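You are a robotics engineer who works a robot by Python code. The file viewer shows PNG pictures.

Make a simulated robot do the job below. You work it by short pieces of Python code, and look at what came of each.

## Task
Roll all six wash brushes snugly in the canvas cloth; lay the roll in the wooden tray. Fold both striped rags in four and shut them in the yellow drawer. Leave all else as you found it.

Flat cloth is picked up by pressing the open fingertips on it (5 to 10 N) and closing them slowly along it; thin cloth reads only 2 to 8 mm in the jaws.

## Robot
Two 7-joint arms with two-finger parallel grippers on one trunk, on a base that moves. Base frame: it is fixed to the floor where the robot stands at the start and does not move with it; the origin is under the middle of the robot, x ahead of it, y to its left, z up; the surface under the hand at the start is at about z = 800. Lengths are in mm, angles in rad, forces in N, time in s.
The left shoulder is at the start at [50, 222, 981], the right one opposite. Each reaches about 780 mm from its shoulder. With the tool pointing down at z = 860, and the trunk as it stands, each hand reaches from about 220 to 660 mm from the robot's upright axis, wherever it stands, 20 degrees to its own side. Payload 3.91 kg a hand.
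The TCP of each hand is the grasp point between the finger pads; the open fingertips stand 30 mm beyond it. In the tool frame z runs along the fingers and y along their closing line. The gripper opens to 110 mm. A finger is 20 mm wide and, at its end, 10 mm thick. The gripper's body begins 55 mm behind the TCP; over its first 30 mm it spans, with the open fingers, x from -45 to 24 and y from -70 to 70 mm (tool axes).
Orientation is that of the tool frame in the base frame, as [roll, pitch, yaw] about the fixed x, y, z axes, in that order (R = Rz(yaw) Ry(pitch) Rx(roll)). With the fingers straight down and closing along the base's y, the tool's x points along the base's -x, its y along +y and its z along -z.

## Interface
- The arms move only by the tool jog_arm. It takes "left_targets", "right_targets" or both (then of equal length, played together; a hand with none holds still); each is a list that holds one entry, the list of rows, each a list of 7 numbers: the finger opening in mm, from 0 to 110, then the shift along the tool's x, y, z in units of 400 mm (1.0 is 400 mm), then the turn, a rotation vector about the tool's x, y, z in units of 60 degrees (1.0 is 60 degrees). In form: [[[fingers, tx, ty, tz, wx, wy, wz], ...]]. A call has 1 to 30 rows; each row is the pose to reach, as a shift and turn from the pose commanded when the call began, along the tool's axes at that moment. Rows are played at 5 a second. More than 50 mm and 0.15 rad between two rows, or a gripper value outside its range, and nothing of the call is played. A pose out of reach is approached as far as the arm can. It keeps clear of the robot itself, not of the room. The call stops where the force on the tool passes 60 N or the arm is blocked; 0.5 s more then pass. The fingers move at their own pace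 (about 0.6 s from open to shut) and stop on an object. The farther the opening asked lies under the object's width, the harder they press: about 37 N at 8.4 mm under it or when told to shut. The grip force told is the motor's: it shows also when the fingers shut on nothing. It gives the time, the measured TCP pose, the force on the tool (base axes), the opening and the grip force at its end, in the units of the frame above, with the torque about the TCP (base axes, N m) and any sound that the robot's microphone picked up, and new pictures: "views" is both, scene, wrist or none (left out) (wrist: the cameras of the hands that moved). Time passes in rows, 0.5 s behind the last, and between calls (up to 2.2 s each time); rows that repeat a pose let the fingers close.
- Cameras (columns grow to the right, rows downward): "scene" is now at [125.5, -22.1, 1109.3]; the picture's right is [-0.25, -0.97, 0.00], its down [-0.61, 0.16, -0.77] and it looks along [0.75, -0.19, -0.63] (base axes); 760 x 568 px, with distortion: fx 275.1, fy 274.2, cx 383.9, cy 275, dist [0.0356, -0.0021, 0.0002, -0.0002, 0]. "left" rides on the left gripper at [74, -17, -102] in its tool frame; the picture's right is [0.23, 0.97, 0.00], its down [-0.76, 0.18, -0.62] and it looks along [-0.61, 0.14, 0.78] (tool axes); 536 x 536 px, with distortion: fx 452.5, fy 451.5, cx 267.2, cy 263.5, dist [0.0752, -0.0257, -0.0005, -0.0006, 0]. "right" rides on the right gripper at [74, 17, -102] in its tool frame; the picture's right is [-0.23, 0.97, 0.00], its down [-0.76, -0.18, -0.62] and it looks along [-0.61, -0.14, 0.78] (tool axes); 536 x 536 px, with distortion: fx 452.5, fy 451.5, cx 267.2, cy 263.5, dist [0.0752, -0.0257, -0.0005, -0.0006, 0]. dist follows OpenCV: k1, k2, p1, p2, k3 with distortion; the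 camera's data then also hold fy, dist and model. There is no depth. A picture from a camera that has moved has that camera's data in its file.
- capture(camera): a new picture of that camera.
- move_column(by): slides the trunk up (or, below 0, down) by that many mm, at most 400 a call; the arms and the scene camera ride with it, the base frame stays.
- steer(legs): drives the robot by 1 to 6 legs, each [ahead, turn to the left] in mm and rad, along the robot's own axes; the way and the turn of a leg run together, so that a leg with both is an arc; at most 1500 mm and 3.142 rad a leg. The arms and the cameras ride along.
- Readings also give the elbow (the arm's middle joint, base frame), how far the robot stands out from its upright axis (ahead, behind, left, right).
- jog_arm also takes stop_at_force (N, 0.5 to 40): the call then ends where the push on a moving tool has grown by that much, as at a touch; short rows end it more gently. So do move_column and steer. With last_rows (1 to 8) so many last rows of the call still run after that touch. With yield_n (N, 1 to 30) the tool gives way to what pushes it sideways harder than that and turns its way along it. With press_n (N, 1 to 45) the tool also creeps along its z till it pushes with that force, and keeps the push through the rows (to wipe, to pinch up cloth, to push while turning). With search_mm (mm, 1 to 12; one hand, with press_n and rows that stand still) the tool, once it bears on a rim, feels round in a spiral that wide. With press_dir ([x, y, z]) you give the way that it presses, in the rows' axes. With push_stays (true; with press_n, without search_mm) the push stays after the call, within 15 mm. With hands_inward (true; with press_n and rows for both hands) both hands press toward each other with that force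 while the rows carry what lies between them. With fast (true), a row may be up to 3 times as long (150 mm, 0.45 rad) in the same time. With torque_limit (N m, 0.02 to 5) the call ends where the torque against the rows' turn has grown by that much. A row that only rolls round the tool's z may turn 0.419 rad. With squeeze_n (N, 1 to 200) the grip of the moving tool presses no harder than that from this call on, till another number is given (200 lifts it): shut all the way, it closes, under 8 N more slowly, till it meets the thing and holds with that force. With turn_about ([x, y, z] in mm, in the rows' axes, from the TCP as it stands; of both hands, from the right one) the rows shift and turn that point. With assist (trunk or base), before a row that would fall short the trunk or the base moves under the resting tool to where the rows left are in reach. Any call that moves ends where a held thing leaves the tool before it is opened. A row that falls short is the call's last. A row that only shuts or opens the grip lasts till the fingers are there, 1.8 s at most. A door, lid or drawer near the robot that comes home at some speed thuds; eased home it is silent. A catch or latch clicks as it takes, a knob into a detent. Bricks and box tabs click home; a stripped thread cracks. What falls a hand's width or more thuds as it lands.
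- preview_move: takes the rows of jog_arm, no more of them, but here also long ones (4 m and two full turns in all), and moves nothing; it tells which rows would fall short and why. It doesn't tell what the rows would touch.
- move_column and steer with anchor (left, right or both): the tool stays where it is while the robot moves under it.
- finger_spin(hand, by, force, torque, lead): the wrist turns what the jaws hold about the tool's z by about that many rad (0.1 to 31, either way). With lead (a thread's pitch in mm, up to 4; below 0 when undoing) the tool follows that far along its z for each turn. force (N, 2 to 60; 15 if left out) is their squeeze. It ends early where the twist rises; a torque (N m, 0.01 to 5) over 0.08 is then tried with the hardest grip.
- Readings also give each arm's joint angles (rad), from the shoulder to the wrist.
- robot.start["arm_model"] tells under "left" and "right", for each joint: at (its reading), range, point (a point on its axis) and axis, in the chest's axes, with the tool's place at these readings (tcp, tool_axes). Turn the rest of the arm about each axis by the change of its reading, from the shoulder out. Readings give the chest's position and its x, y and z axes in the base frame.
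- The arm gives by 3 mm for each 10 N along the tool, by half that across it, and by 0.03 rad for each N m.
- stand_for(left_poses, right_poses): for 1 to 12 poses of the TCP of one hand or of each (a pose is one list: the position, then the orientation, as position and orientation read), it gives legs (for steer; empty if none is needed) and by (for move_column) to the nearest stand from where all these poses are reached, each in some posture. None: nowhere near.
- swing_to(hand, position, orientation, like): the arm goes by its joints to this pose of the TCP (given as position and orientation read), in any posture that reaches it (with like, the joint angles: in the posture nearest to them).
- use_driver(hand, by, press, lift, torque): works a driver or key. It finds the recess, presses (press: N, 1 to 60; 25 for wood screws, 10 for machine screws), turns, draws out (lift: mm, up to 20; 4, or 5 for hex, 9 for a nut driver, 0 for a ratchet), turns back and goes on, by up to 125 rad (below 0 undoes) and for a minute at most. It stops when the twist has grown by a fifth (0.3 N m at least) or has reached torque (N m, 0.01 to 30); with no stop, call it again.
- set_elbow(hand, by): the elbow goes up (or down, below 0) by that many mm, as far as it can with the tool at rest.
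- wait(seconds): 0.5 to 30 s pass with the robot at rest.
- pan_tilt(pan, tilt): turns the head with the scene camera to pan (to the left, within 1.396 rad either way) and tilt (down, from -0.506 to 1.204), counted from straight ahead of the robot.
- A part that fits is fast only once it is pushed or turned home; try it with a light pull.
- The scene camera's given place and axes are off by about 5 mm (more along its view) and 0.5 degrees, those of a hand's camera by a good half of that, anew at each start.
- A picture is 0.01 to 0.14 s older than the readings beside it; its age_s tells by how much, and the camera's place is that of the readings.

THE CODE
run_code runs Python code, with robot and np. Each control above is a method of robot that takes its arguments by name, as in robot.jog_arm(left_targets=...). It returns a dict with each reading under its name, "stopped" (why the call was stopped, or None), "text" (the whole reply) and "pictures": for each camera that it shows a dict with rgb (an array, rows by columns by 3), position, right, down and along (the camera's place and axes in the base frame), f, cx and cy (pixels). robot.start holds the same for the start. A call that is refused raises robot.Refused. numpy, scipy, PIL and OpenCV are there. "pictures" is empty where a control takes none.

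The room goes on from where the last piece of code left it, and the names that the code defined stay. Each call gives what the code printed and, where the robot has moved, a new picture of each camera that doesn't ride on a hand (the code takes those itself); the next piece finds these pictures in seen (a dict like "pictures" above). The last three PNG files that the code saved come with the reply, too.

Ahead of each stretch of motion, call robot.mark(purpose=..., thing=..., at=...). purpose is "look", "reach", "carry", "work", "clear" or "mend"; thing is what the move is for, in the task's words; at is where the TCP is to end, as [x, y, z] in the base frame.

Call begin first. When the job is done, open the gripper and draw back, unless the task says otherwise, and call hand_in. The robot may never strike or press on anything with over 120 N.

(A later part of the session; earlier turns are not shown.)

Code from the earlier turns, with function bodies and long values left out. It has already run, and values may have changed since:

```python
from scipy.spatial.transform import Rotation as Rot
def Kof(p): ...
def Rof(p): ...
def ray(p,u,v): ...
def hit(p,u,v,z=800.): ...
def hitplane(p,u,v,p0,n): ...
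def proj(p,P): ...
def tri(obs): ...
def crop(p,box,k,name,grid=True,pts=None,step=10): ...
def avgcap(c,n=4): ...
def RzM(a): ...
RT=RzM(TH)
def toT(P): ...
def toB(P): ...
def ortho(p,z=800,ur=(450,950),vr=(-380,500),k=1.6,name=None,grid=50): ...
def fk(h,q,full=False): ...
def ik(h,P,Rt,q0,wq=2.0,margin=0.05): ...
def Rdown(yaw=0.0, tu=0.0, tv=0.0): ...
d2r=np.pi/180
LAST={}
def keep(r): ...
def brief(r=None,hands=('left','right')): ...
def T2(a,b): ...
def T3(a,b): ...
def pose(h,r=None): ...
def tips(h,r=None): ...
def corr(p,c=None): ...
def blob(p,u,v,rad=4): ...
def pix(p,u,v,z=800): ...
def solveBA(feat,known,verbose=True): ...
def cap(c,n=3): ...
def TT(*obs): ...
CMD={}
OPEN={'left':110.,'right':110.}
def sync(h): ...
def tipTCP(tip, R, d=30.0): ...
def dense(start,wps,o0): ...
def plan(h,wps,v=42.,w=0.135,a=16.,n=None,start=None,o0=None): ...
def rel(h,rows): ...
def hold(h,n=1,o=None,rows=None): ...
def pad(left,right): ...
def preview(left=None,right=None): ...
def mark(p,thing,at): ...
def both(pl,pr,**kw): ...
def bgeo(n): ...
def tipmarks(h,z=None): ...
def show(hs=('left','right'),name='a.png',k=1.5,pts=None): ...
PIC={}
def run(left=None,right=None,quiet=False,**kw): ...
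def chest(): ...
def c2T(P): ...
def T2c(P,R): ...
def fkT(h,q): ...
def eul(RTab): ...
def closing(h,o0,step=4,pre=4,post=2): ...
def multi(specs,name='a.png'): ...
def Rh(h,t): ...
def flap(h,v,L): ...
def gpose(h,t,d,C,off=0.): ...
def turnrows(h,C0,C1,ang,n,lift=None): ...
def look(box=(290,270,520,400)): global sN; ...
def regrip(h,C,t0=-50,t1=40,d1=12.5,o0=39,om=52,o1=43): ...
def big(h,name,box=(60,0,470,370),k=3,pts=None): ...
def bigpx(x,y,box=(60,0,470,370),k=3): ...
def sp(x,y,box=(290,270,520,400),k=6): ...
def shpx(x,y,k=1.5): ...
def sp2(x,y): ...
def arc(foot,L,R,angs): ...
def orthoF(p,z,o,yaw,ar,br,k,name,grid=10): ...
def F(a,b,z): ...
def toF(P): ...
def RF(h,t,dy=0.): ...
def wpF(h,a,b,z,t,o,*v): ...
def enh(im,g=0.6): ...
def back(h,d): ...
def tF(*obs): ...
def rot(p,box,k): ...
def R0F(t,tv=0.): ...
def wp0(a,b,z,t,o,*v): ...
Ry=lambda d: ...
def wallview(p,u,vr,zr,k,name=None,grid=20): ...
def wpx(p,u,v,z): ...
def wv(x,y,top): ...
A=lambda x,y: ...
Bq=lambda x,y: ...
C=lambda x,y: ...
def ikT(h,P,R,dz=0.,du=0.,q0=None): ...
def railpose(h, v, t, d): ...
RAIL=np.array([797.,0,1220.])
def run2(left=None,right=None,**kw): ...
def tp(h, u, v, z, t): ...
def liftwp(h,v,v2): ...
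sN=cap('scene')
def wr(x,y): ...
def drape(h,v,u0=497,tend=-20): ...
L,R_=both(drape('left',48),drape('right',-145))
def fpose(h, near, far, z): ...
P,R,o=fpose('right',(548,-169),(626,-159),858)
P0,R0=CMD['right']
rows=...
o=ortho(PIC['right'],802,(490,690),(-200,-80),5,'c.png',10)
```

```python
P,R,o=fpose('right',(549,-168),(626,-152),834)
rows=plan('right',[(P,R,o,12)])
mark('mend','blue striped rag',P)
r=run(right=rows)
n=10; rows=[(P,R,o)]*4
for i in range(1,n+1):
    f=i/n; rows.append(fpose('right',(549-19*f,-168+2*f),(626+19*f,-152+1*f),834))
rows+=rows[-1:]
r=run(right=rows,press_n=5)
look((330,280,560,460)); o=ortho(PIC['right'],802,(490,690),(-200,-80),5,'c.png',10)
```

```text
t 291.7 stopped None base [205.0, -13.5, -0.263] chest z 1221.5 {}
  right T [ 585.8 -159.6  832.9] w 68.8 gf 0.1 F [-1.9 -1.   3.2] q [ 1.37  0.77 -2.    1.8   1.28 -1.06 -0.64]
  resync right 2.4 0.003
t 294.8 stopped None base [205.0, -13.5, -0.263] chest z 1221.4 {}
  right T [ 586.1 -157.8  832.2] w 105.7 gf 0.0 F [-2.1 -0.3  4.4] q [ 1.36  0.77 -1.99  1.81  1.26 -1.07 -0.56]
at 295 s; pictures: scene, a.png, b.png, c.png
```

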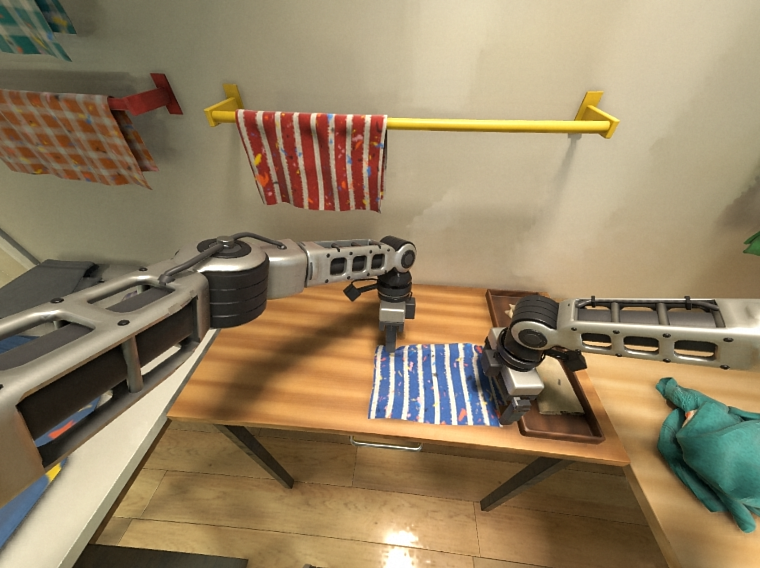

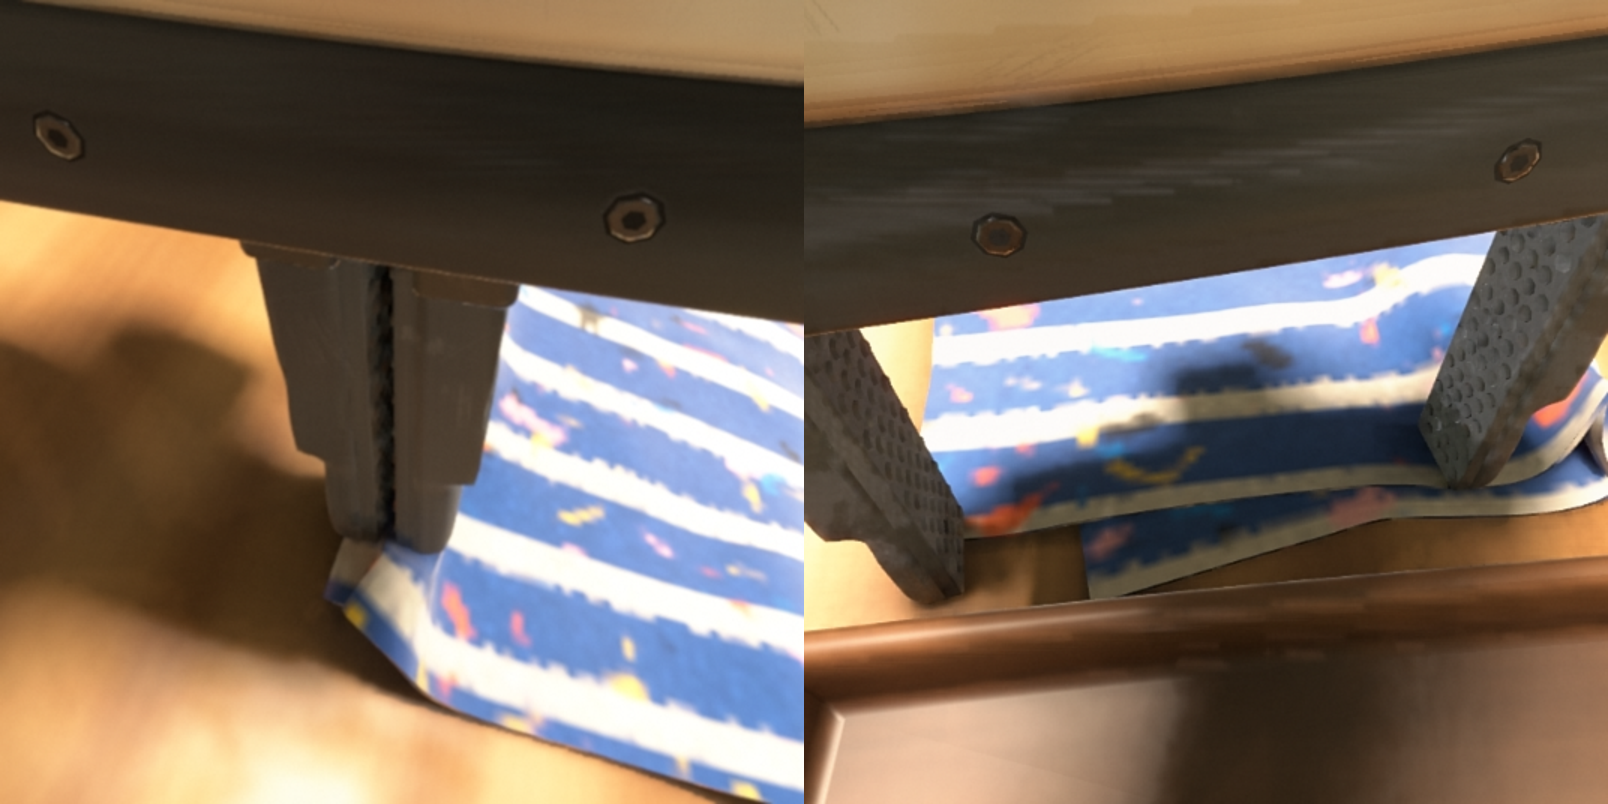

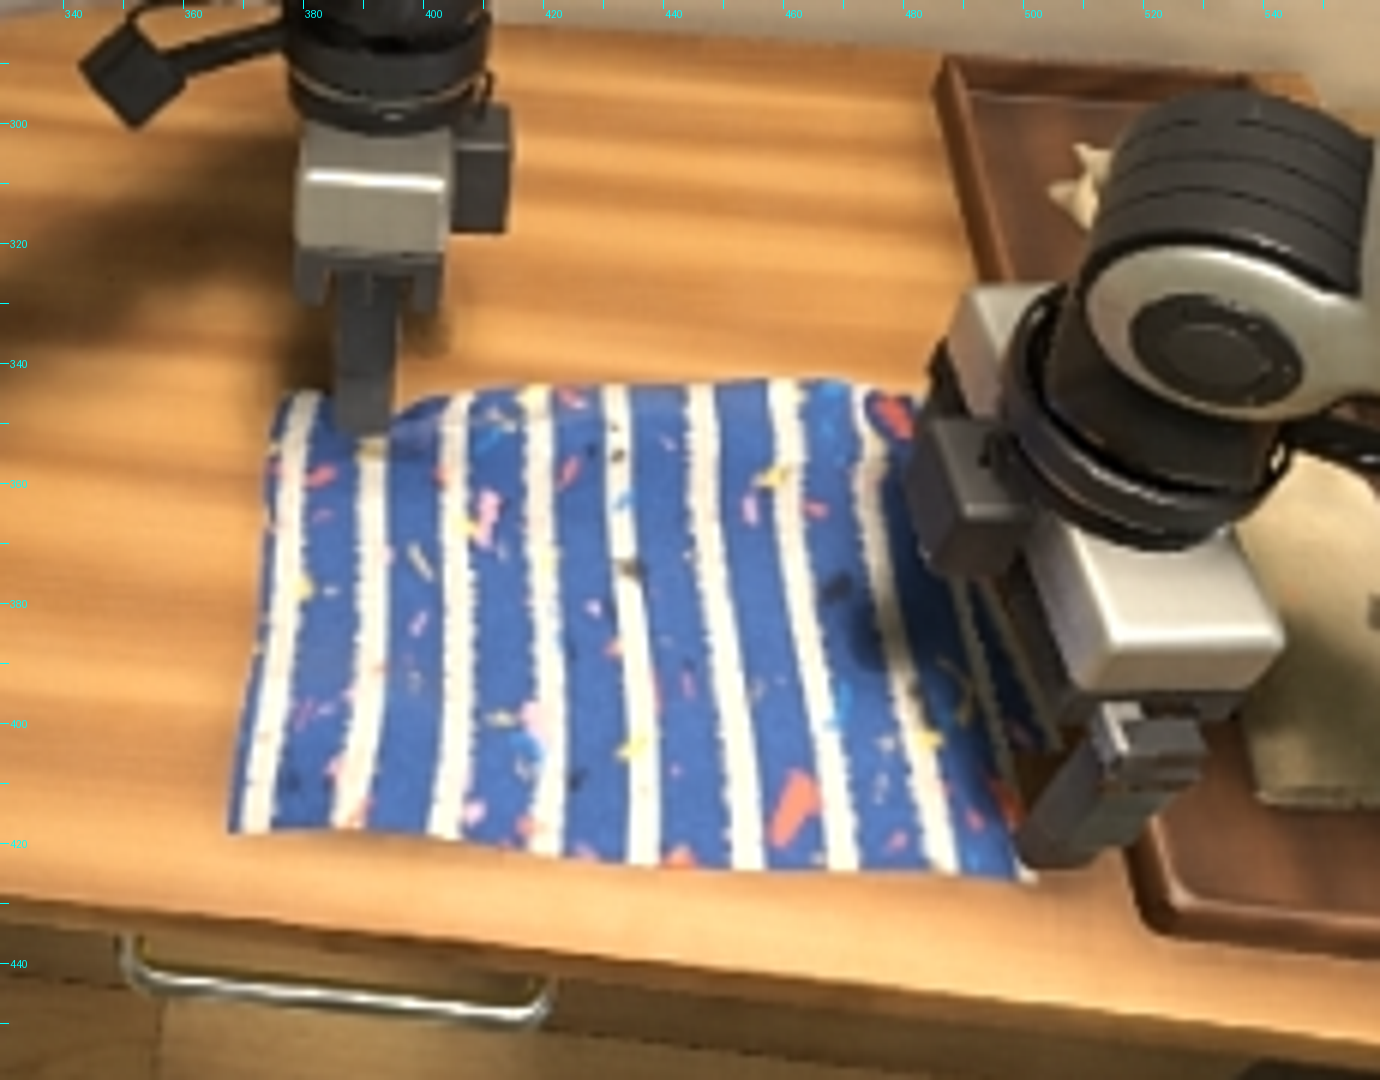

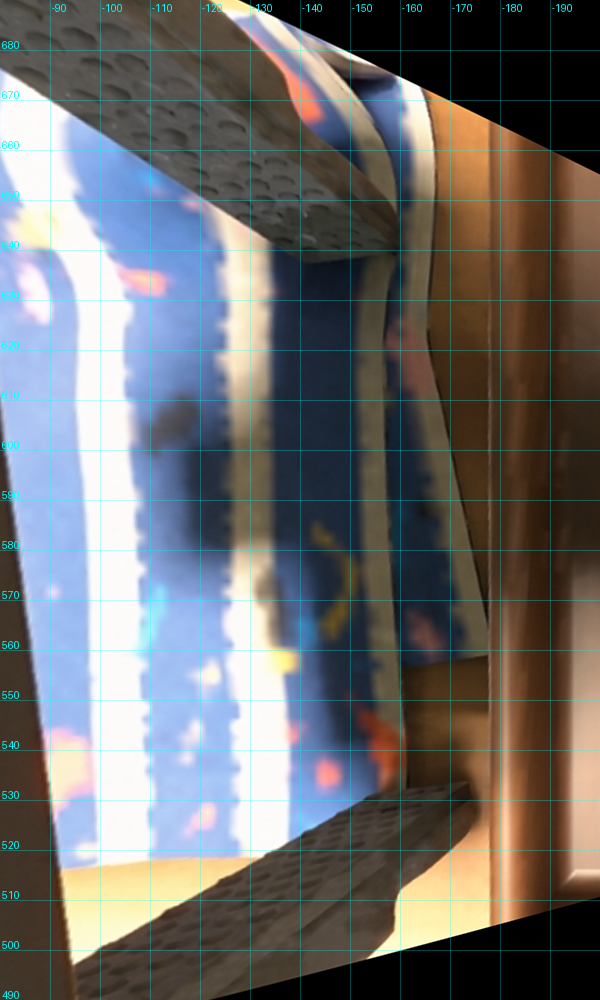

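```python
Pm,Rm=pose('right'); Rm=RT.T@Rm; print('tool y',Rm[:,1].round(4),'tool z',Rm[:,2].round(4))
def fpose2(h,near,far,z,t):  # t>0: near finger lower
    P,R,o=fpose(h,near,far,z); d=np.r_[np.array(far,float)-near,0]; d/=np.linalg.norm(d)
    ax=np.cross(d,[0,0,1.]); R2=Rot.from_rotvec(ax*t).as_matrix()@R
    tip=P+R[:,2]*30
    return tipTCP(tip,R2),R2,o
P,R,o=fpose2('right',(569,-171),(641,-156),835,0.028)
print(R[:,1].round(4),R[:,2].round(4),o)
```

```text
tool y [-0.9913 -0.1314  0.0016] tool z [-1.6e-03 -2.0e-04 -1.0e+00]
[-0.9786 -0.2039 -0.028 ] [ 0.0274  0.0057 -0.9996] 63.545904032787575
at 295 s; pictures: none, as the robot has not moved
```

```python
P0,R0=CMD['right']
rows=plan('right',[(P0+[1,0,7],R0,104,8),(P+[-4,1,6],R,o,10),(P,R,o,8)])
mark('mend','blue striped rag',P)
r=run(right=rows)
n=10; rows=[(P,R,o)]*5
for i in range(1,n+1):
    f=i/n; rows.append(fpose2('right',(569-19.5*f,-171+1*f),(641+19.5*f,-156),835,0.028))
rows+=rows[-1:]
r=run(right=rows,press_n=9)
look((330,280,560,460)); o=ortho(PIC['right'],802,(490,690),(-200,-80),5,'c.png',10)
```

```text
t 296.3 stopped None base [205.0, -13.5, -0.263] chest z 1221.4 {}
  right T [ 603.2 -164.   833.2] w 63.5 gf 0.2 F [-1.2 -1.   0.4] q [ 1.37  0.77 -1.98  1.75  1.29 -1.05 -0.68]
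  resync right 3.2 0.015
t 300.2 stopped None base [205.0, -13.6, -0.263] chest z 1221.4 {}
  right T [ 605.  -163.9  832. ] w 101.7 gf 0.1 F [ 0.1 -1.7 10.3] q [ 1.35  0.76 -1.97  1.74  1.28 -1.06 -0.61]
at 300 s; pictures: scene, a.png, b.png, c.png
```

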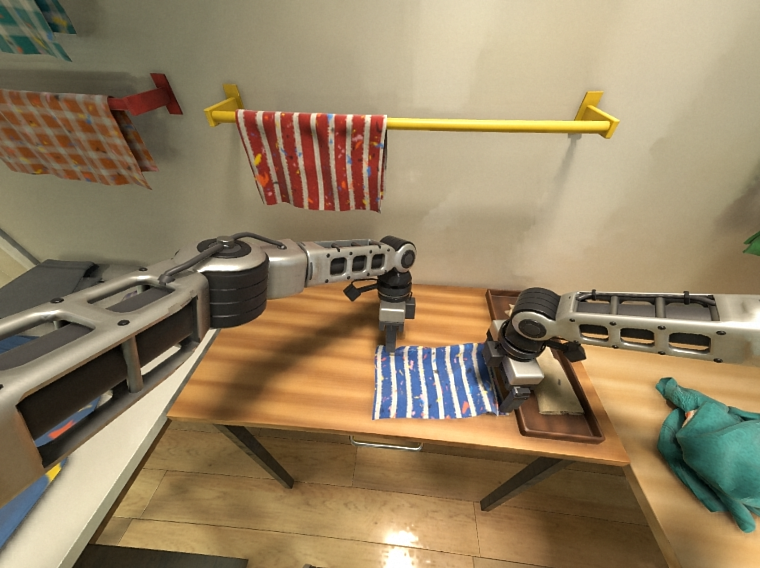

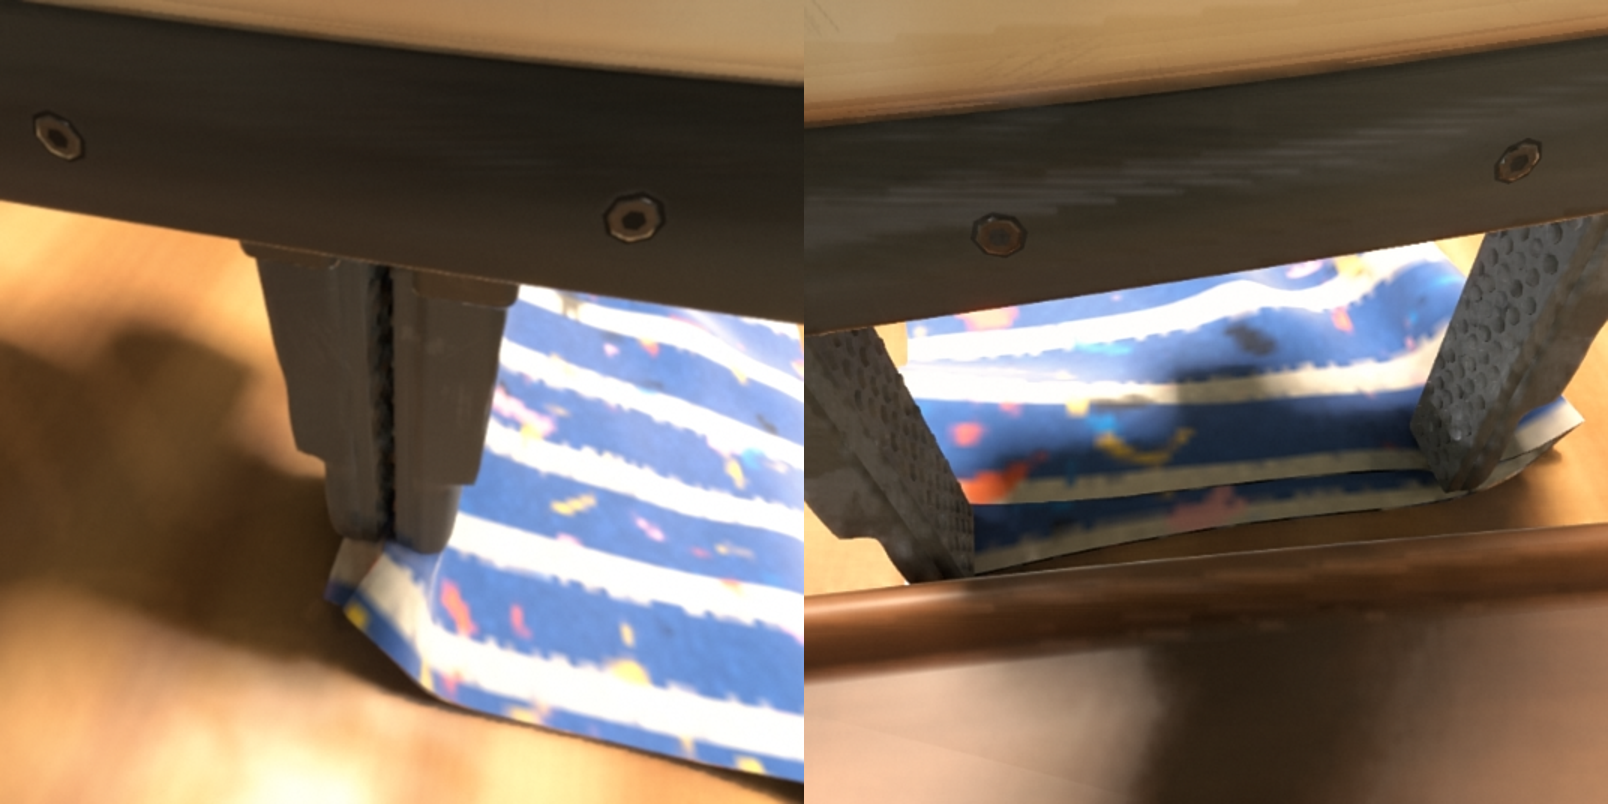

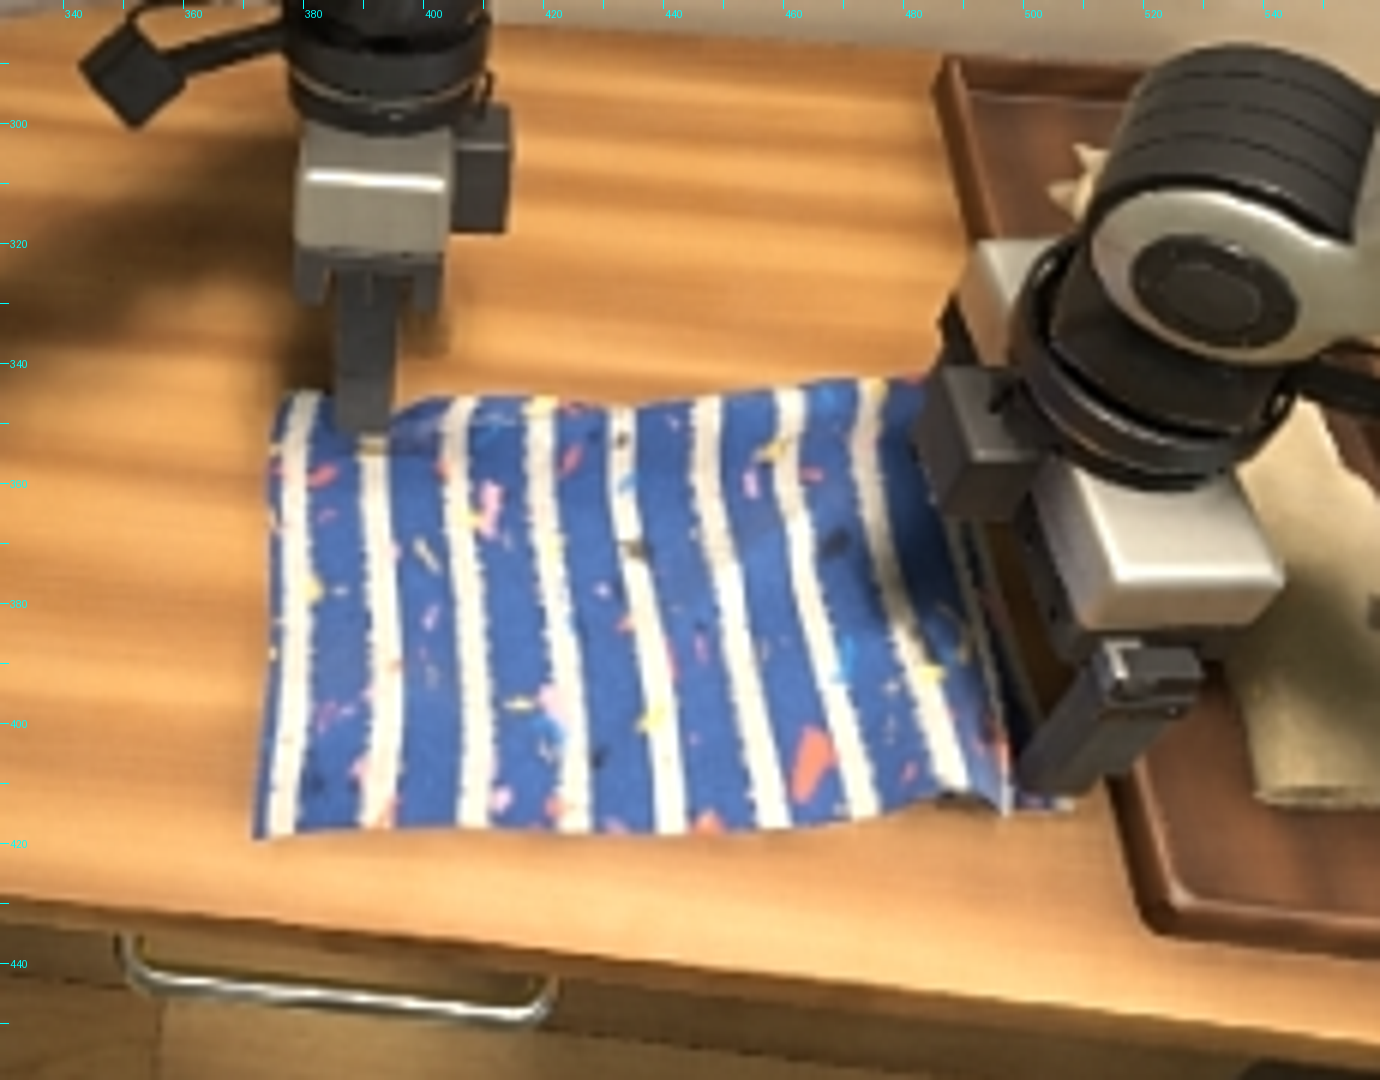

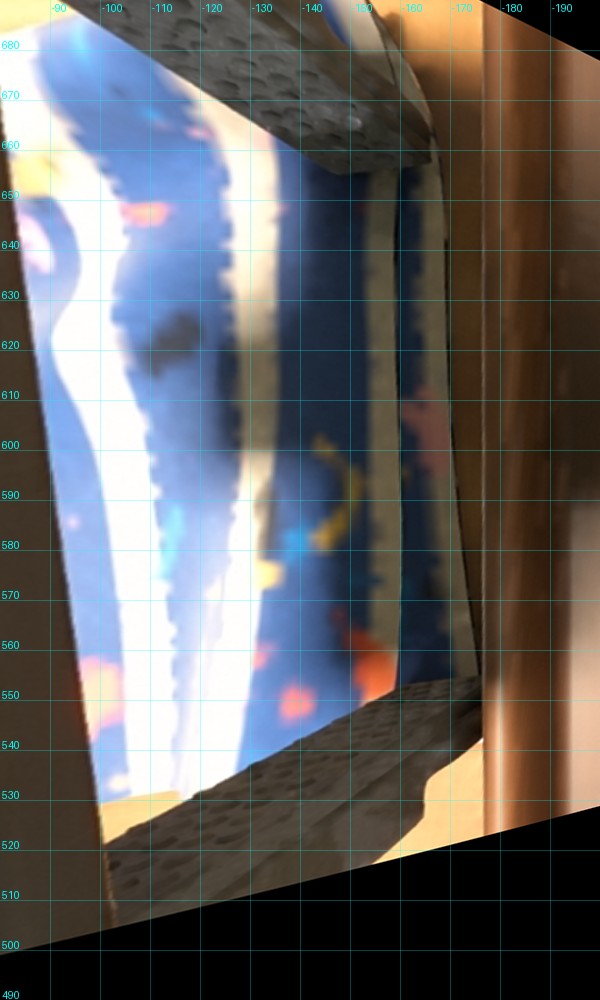

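```python
Pl,Rl=CMD['left']; Pr,Rr=CMD['right']; tl=Pl+Rl[:,2]*30; print(tl)
pl=[(*tp('left',tl[0]+2,tl[1],tl[2]+28,-12),24,12),(*tp('left',640,75,900,2),40,35),(*tp('left',650,200,1130,16),45),(*tp('left',700,280,1275,26),45),(*tp('left',745,294,1292,30),45,30),(*railpose('left',294,30,-30),45,20)]
pr=[(Pr+[0,0,30],Rr,101,12),(*tp('right',610,-140,900,4),80,35),(*tp('right',650,-10,1130,16),45),(*tp('right',700,85,1275,26),45),(*tp('right',745,101,1292,30),45,30),(*railpose('right',101,30,-30),45,20)]
OPEN['left']=22
L,R_=both(pl,pr)
L=hold('left',1,10)+hold('left',1,22)+L; R_=hold('right',2)+R_
OPEN['left']=0
preview(L,R_)
```

```text
[651.  48. 815.]
25 rows: every row is in reach
at 300 s; pictures: scene
```

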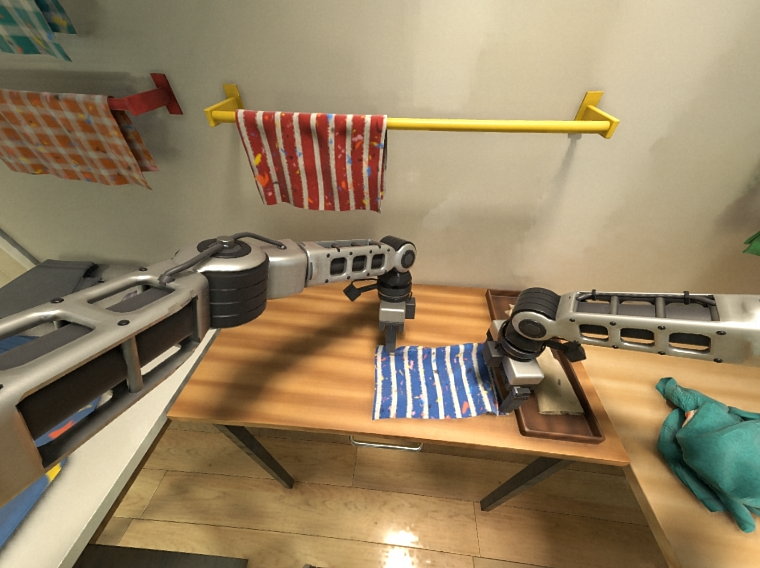

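```python
mark('reach','red striped rag',L[-1][0])
r=run(left=L,right=R_)
sN=cap('scene'); ortho(sN,802,(470,720),(-200,120),4,'c.png',20)
pts=np.array([RAIL+[0,v,0] for v in (60,78,101,124,271,294,317,335)])
show(pts=pts); crop(sN,(190,40,450,240),6,'b.png')
```

```text
t 310.4 stopped None base [205.0, -13.5, -0.263] chest z 1221.7 {}
  left T [ 769.2  294.  1270.6] w 45.3 gf 0.0 F [ 2.  -0.7  2.2] q [ 2.06  0.74 -1.61  1.38  1.56 -1.52 -0.94]
  right T [ 763.5  100.  1269.6] w 44.6 gf 0.0 F [-1.2  0.5  1.5] q [ 2.03 -0.12 -1.56  0.86  1.51 -1.54 -0.58]
at 310 s; pictures: scene, c.png, a.png, b.png
```

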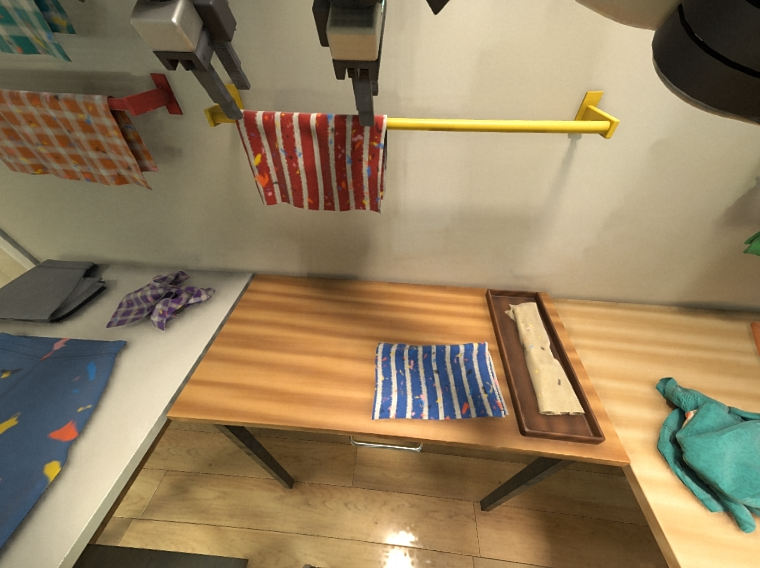

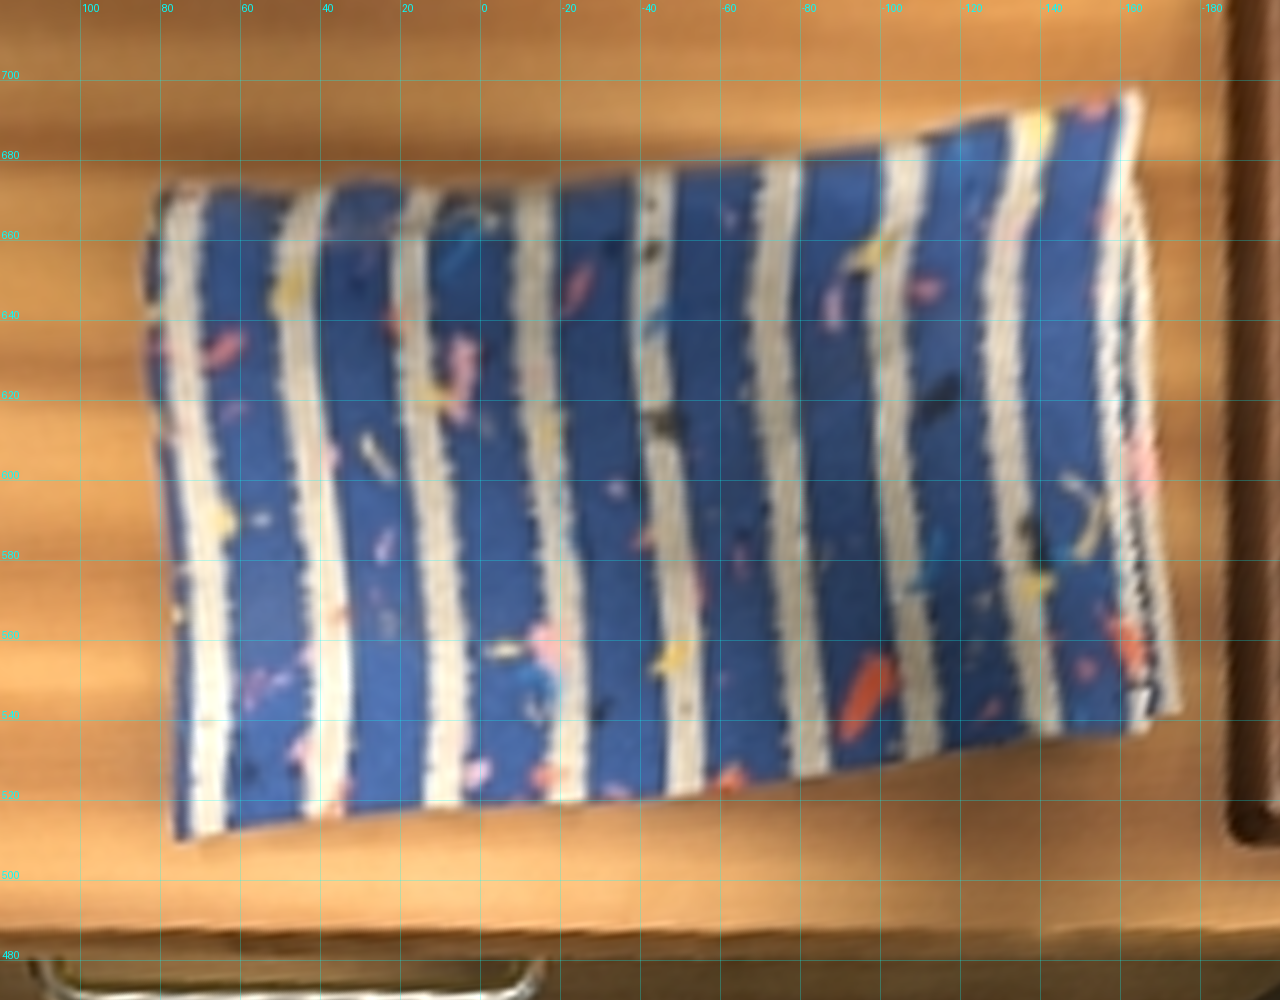

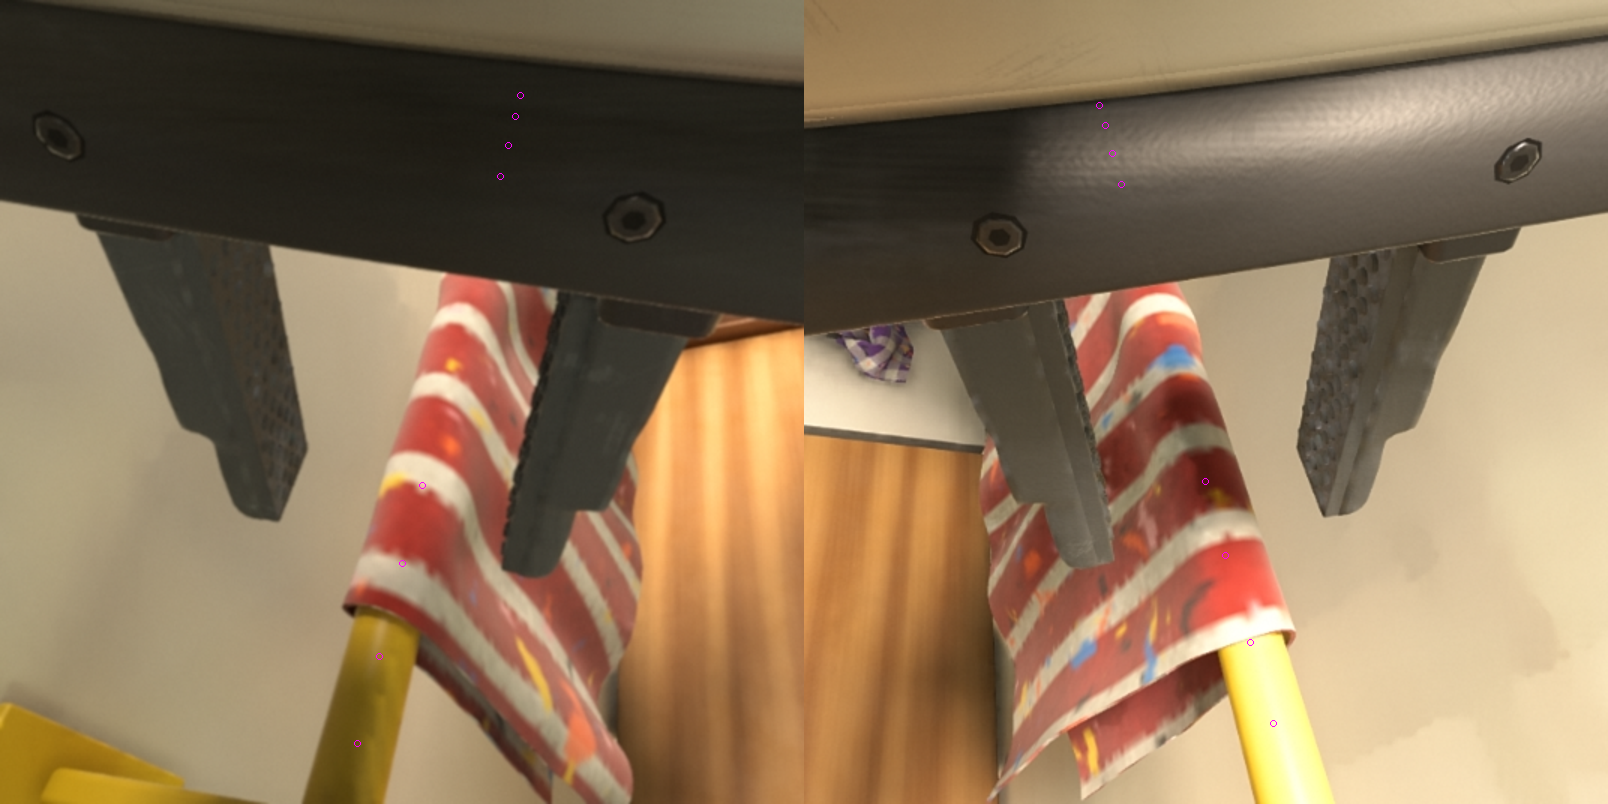

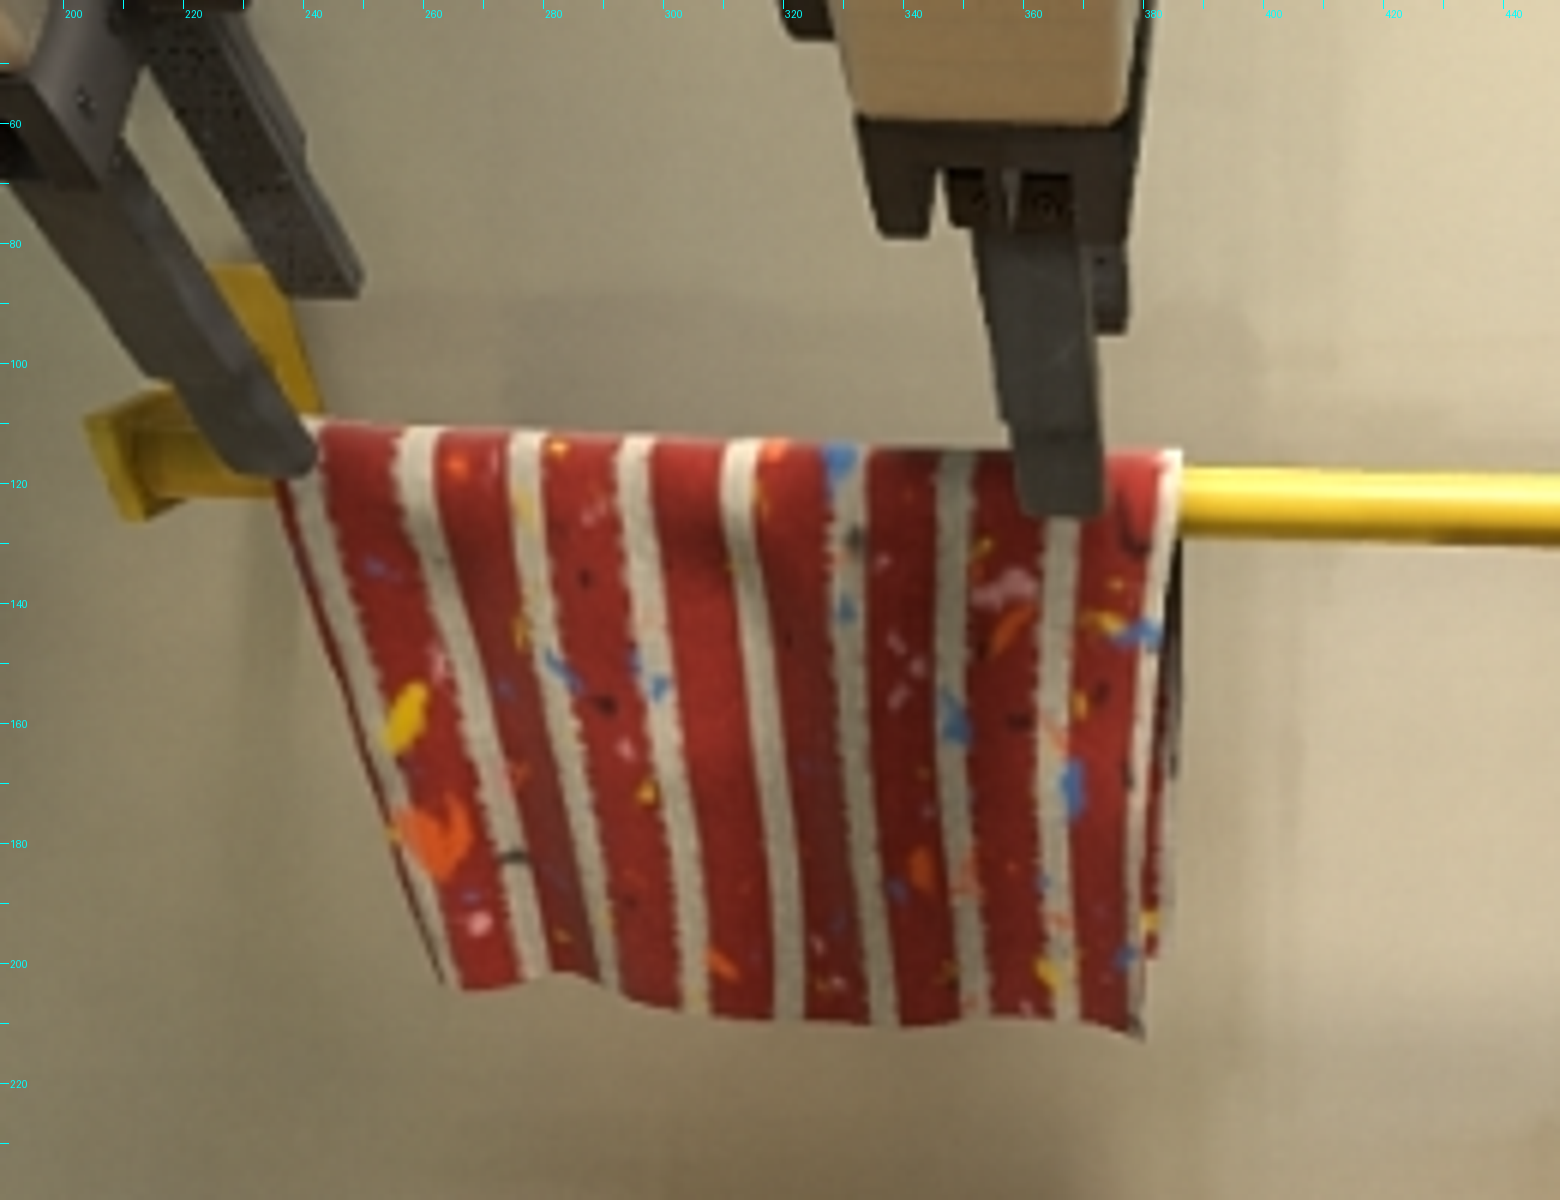

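```python
sync('left'); sync('right')
def railerr():
    for h in ('left','right'):
        P,R=pose(h); R=RT.T@R; tip=toT(P)+R[:,2]*30; e=(tip-RAIL); n=np.array([np.cos(30*d2r),0,np.sin(30*d2r)])
        print(h,'d',round(float(e[[0,2]]@R[[0,2],2]),1),'side',round(float(e@n),1),'v',round(tip[1],1),'w',LAST[h+'_width'],'tilt',round(np.degrees(np.arctan2(R[0,2],-R[2,2])),1))
railerr()
```

```text
left d -27.7 side 0.9 v 294.1 w 45.3 tilt 29.4
right d -29.7 side -4.2 v 100.0 w 44.6 tilt 30.1
at 310 s; pictures: none, as the robot has not moved
```

```python
L,R_=both([(*railpose('left',294,30,-15),45,14),(*railpose('left',294,30,11),40,12)],[(*railpose('right',101,30,-15),45,14),(*railpose('right',101,30,11),40,12)])
mark('reach','red striped rag',L[-1][0])
r=run(left=L,right=R_); railerr(); show()
```

```text
t 311.5 stopped None base [205.0, -13.5, -0.263] chest z 1221.8 {}
  left T [ 787.4  294.3 1236.4] w 40.3 gf 0.0 F [ 1.7 -0.6  1.9] q [ 1.99  0.74 -1.62  1.37  1.51 -1.44 -0.93]
  right T [ 788.2  101.  1236.4] w 39.7 gf 0.1 F [-0.4  0.6  1. ] q [ 1.98 -0.15 -1.62  0.78  1.51 -1.46 -0.64]
left d 11.0 side -0.1 v 294.4 w 40.3 tilt 30.0
right d 11.4 side 0.7 v 101.0 w 39.7 tilt 30.2
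at 312 s; pictures: scene, a.png
```

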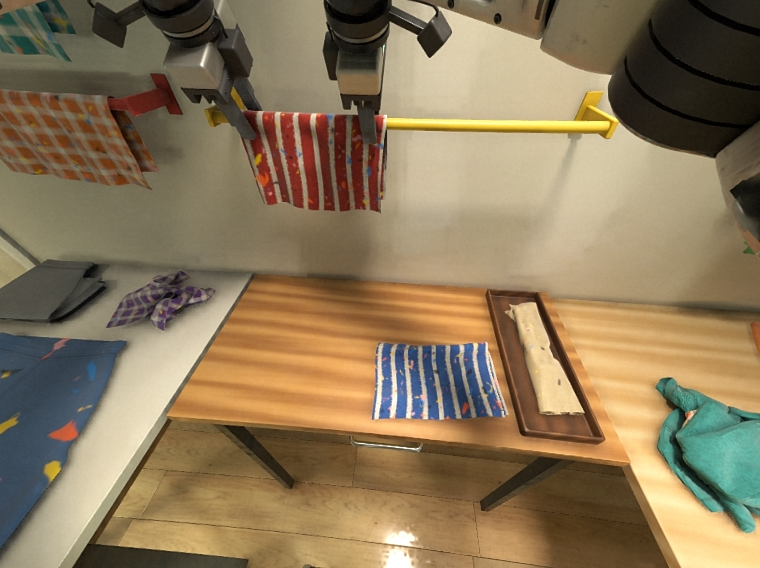

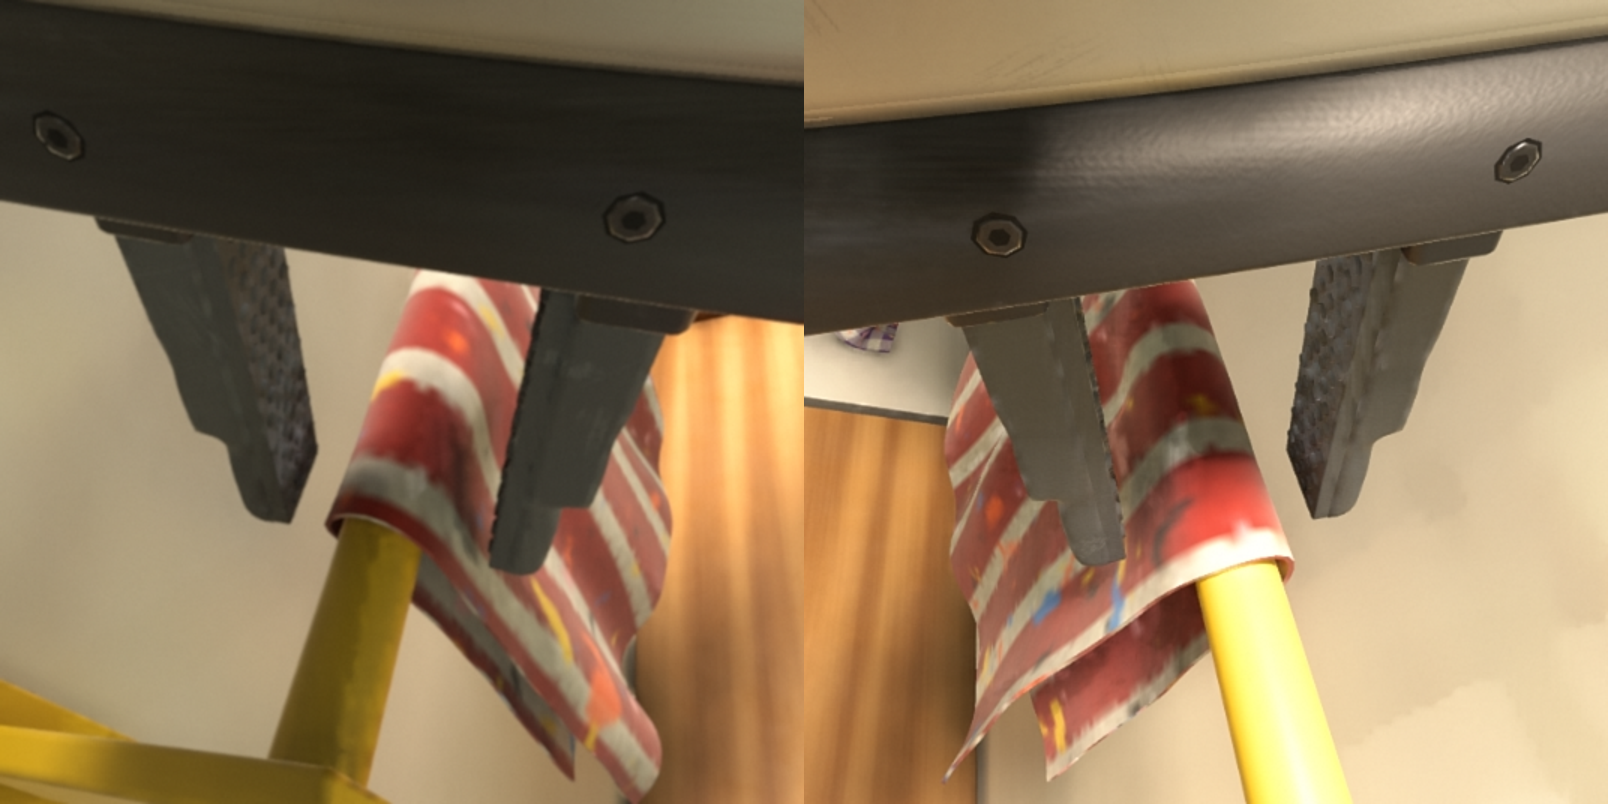

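```python
r=run2(left=hold('left',1,0),right=hold('right',1,0),squeeze_n=4); railerr()
if max(LAST['left_width'],LAST['right_width'])<23:
    ds=np.linspace(11,-3,9)[1:]
    L=[(*railpose('left',294,30,d),0) for d in ds]; R_=[(*railpose('right',101,30,d),0) for d in ds]
    r=run(left=L,right=R_); railerr()
look((190,40,450,240))
```

```text
t 313.3 stopped None base [205.0, -13.6, -0.263] chest z 1222.0 {}
  left T [ 786.9  294.2 1236.5] w 19.2 gf 2.7 F [ 2.2 -0.5  1.4] q [ 2.    0.75 -1.64  1.38  1.52 -1.42 -0.93]
  right T [ 787.   101.1 1237.3] w 18.9 gf 4.4 F [-0.9  0.6  0.3] q [ 1.98 -0.15 -1.62  0.79  1.51 -1.46 -0.63]
  d left 10.7
  d right 10.0
left d 10.7 side -0.3 v 294.3 w 19.2 tilt 30.4
right d 10.0 side 0.0 v 101.1 w 18.9 tilt 30.2
  resync left 5.0 0.006
  resync right 5.9 0.008
t 316.3 stopped None base [204.9, -13.5, -0.263] chest z 1222.0 {}
  left T [ 777.5  293.8 1252.6] w 10.5 gf 5.1 F [-3.2 -0.7  7.2] q [ 2.02  0.75 -1.63  1.38  1.53 -1.46 -0.93]
  right T [ 776.3  102.1 1252.5] w 3.1 gf 2.7 F [-7.6  0.8  6.6] q [ 2.   -0.15 -1.6   0.8   1.52 -1.49 -0.62]
left d -8.0 side -0.4 v 293.9 w 10.5 tilt 30.3
right d -8.5 side -1.5 v 102.1 w 3.1 tilt 30.4
at 317 s; pictures: scene, a.png, b.png
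```

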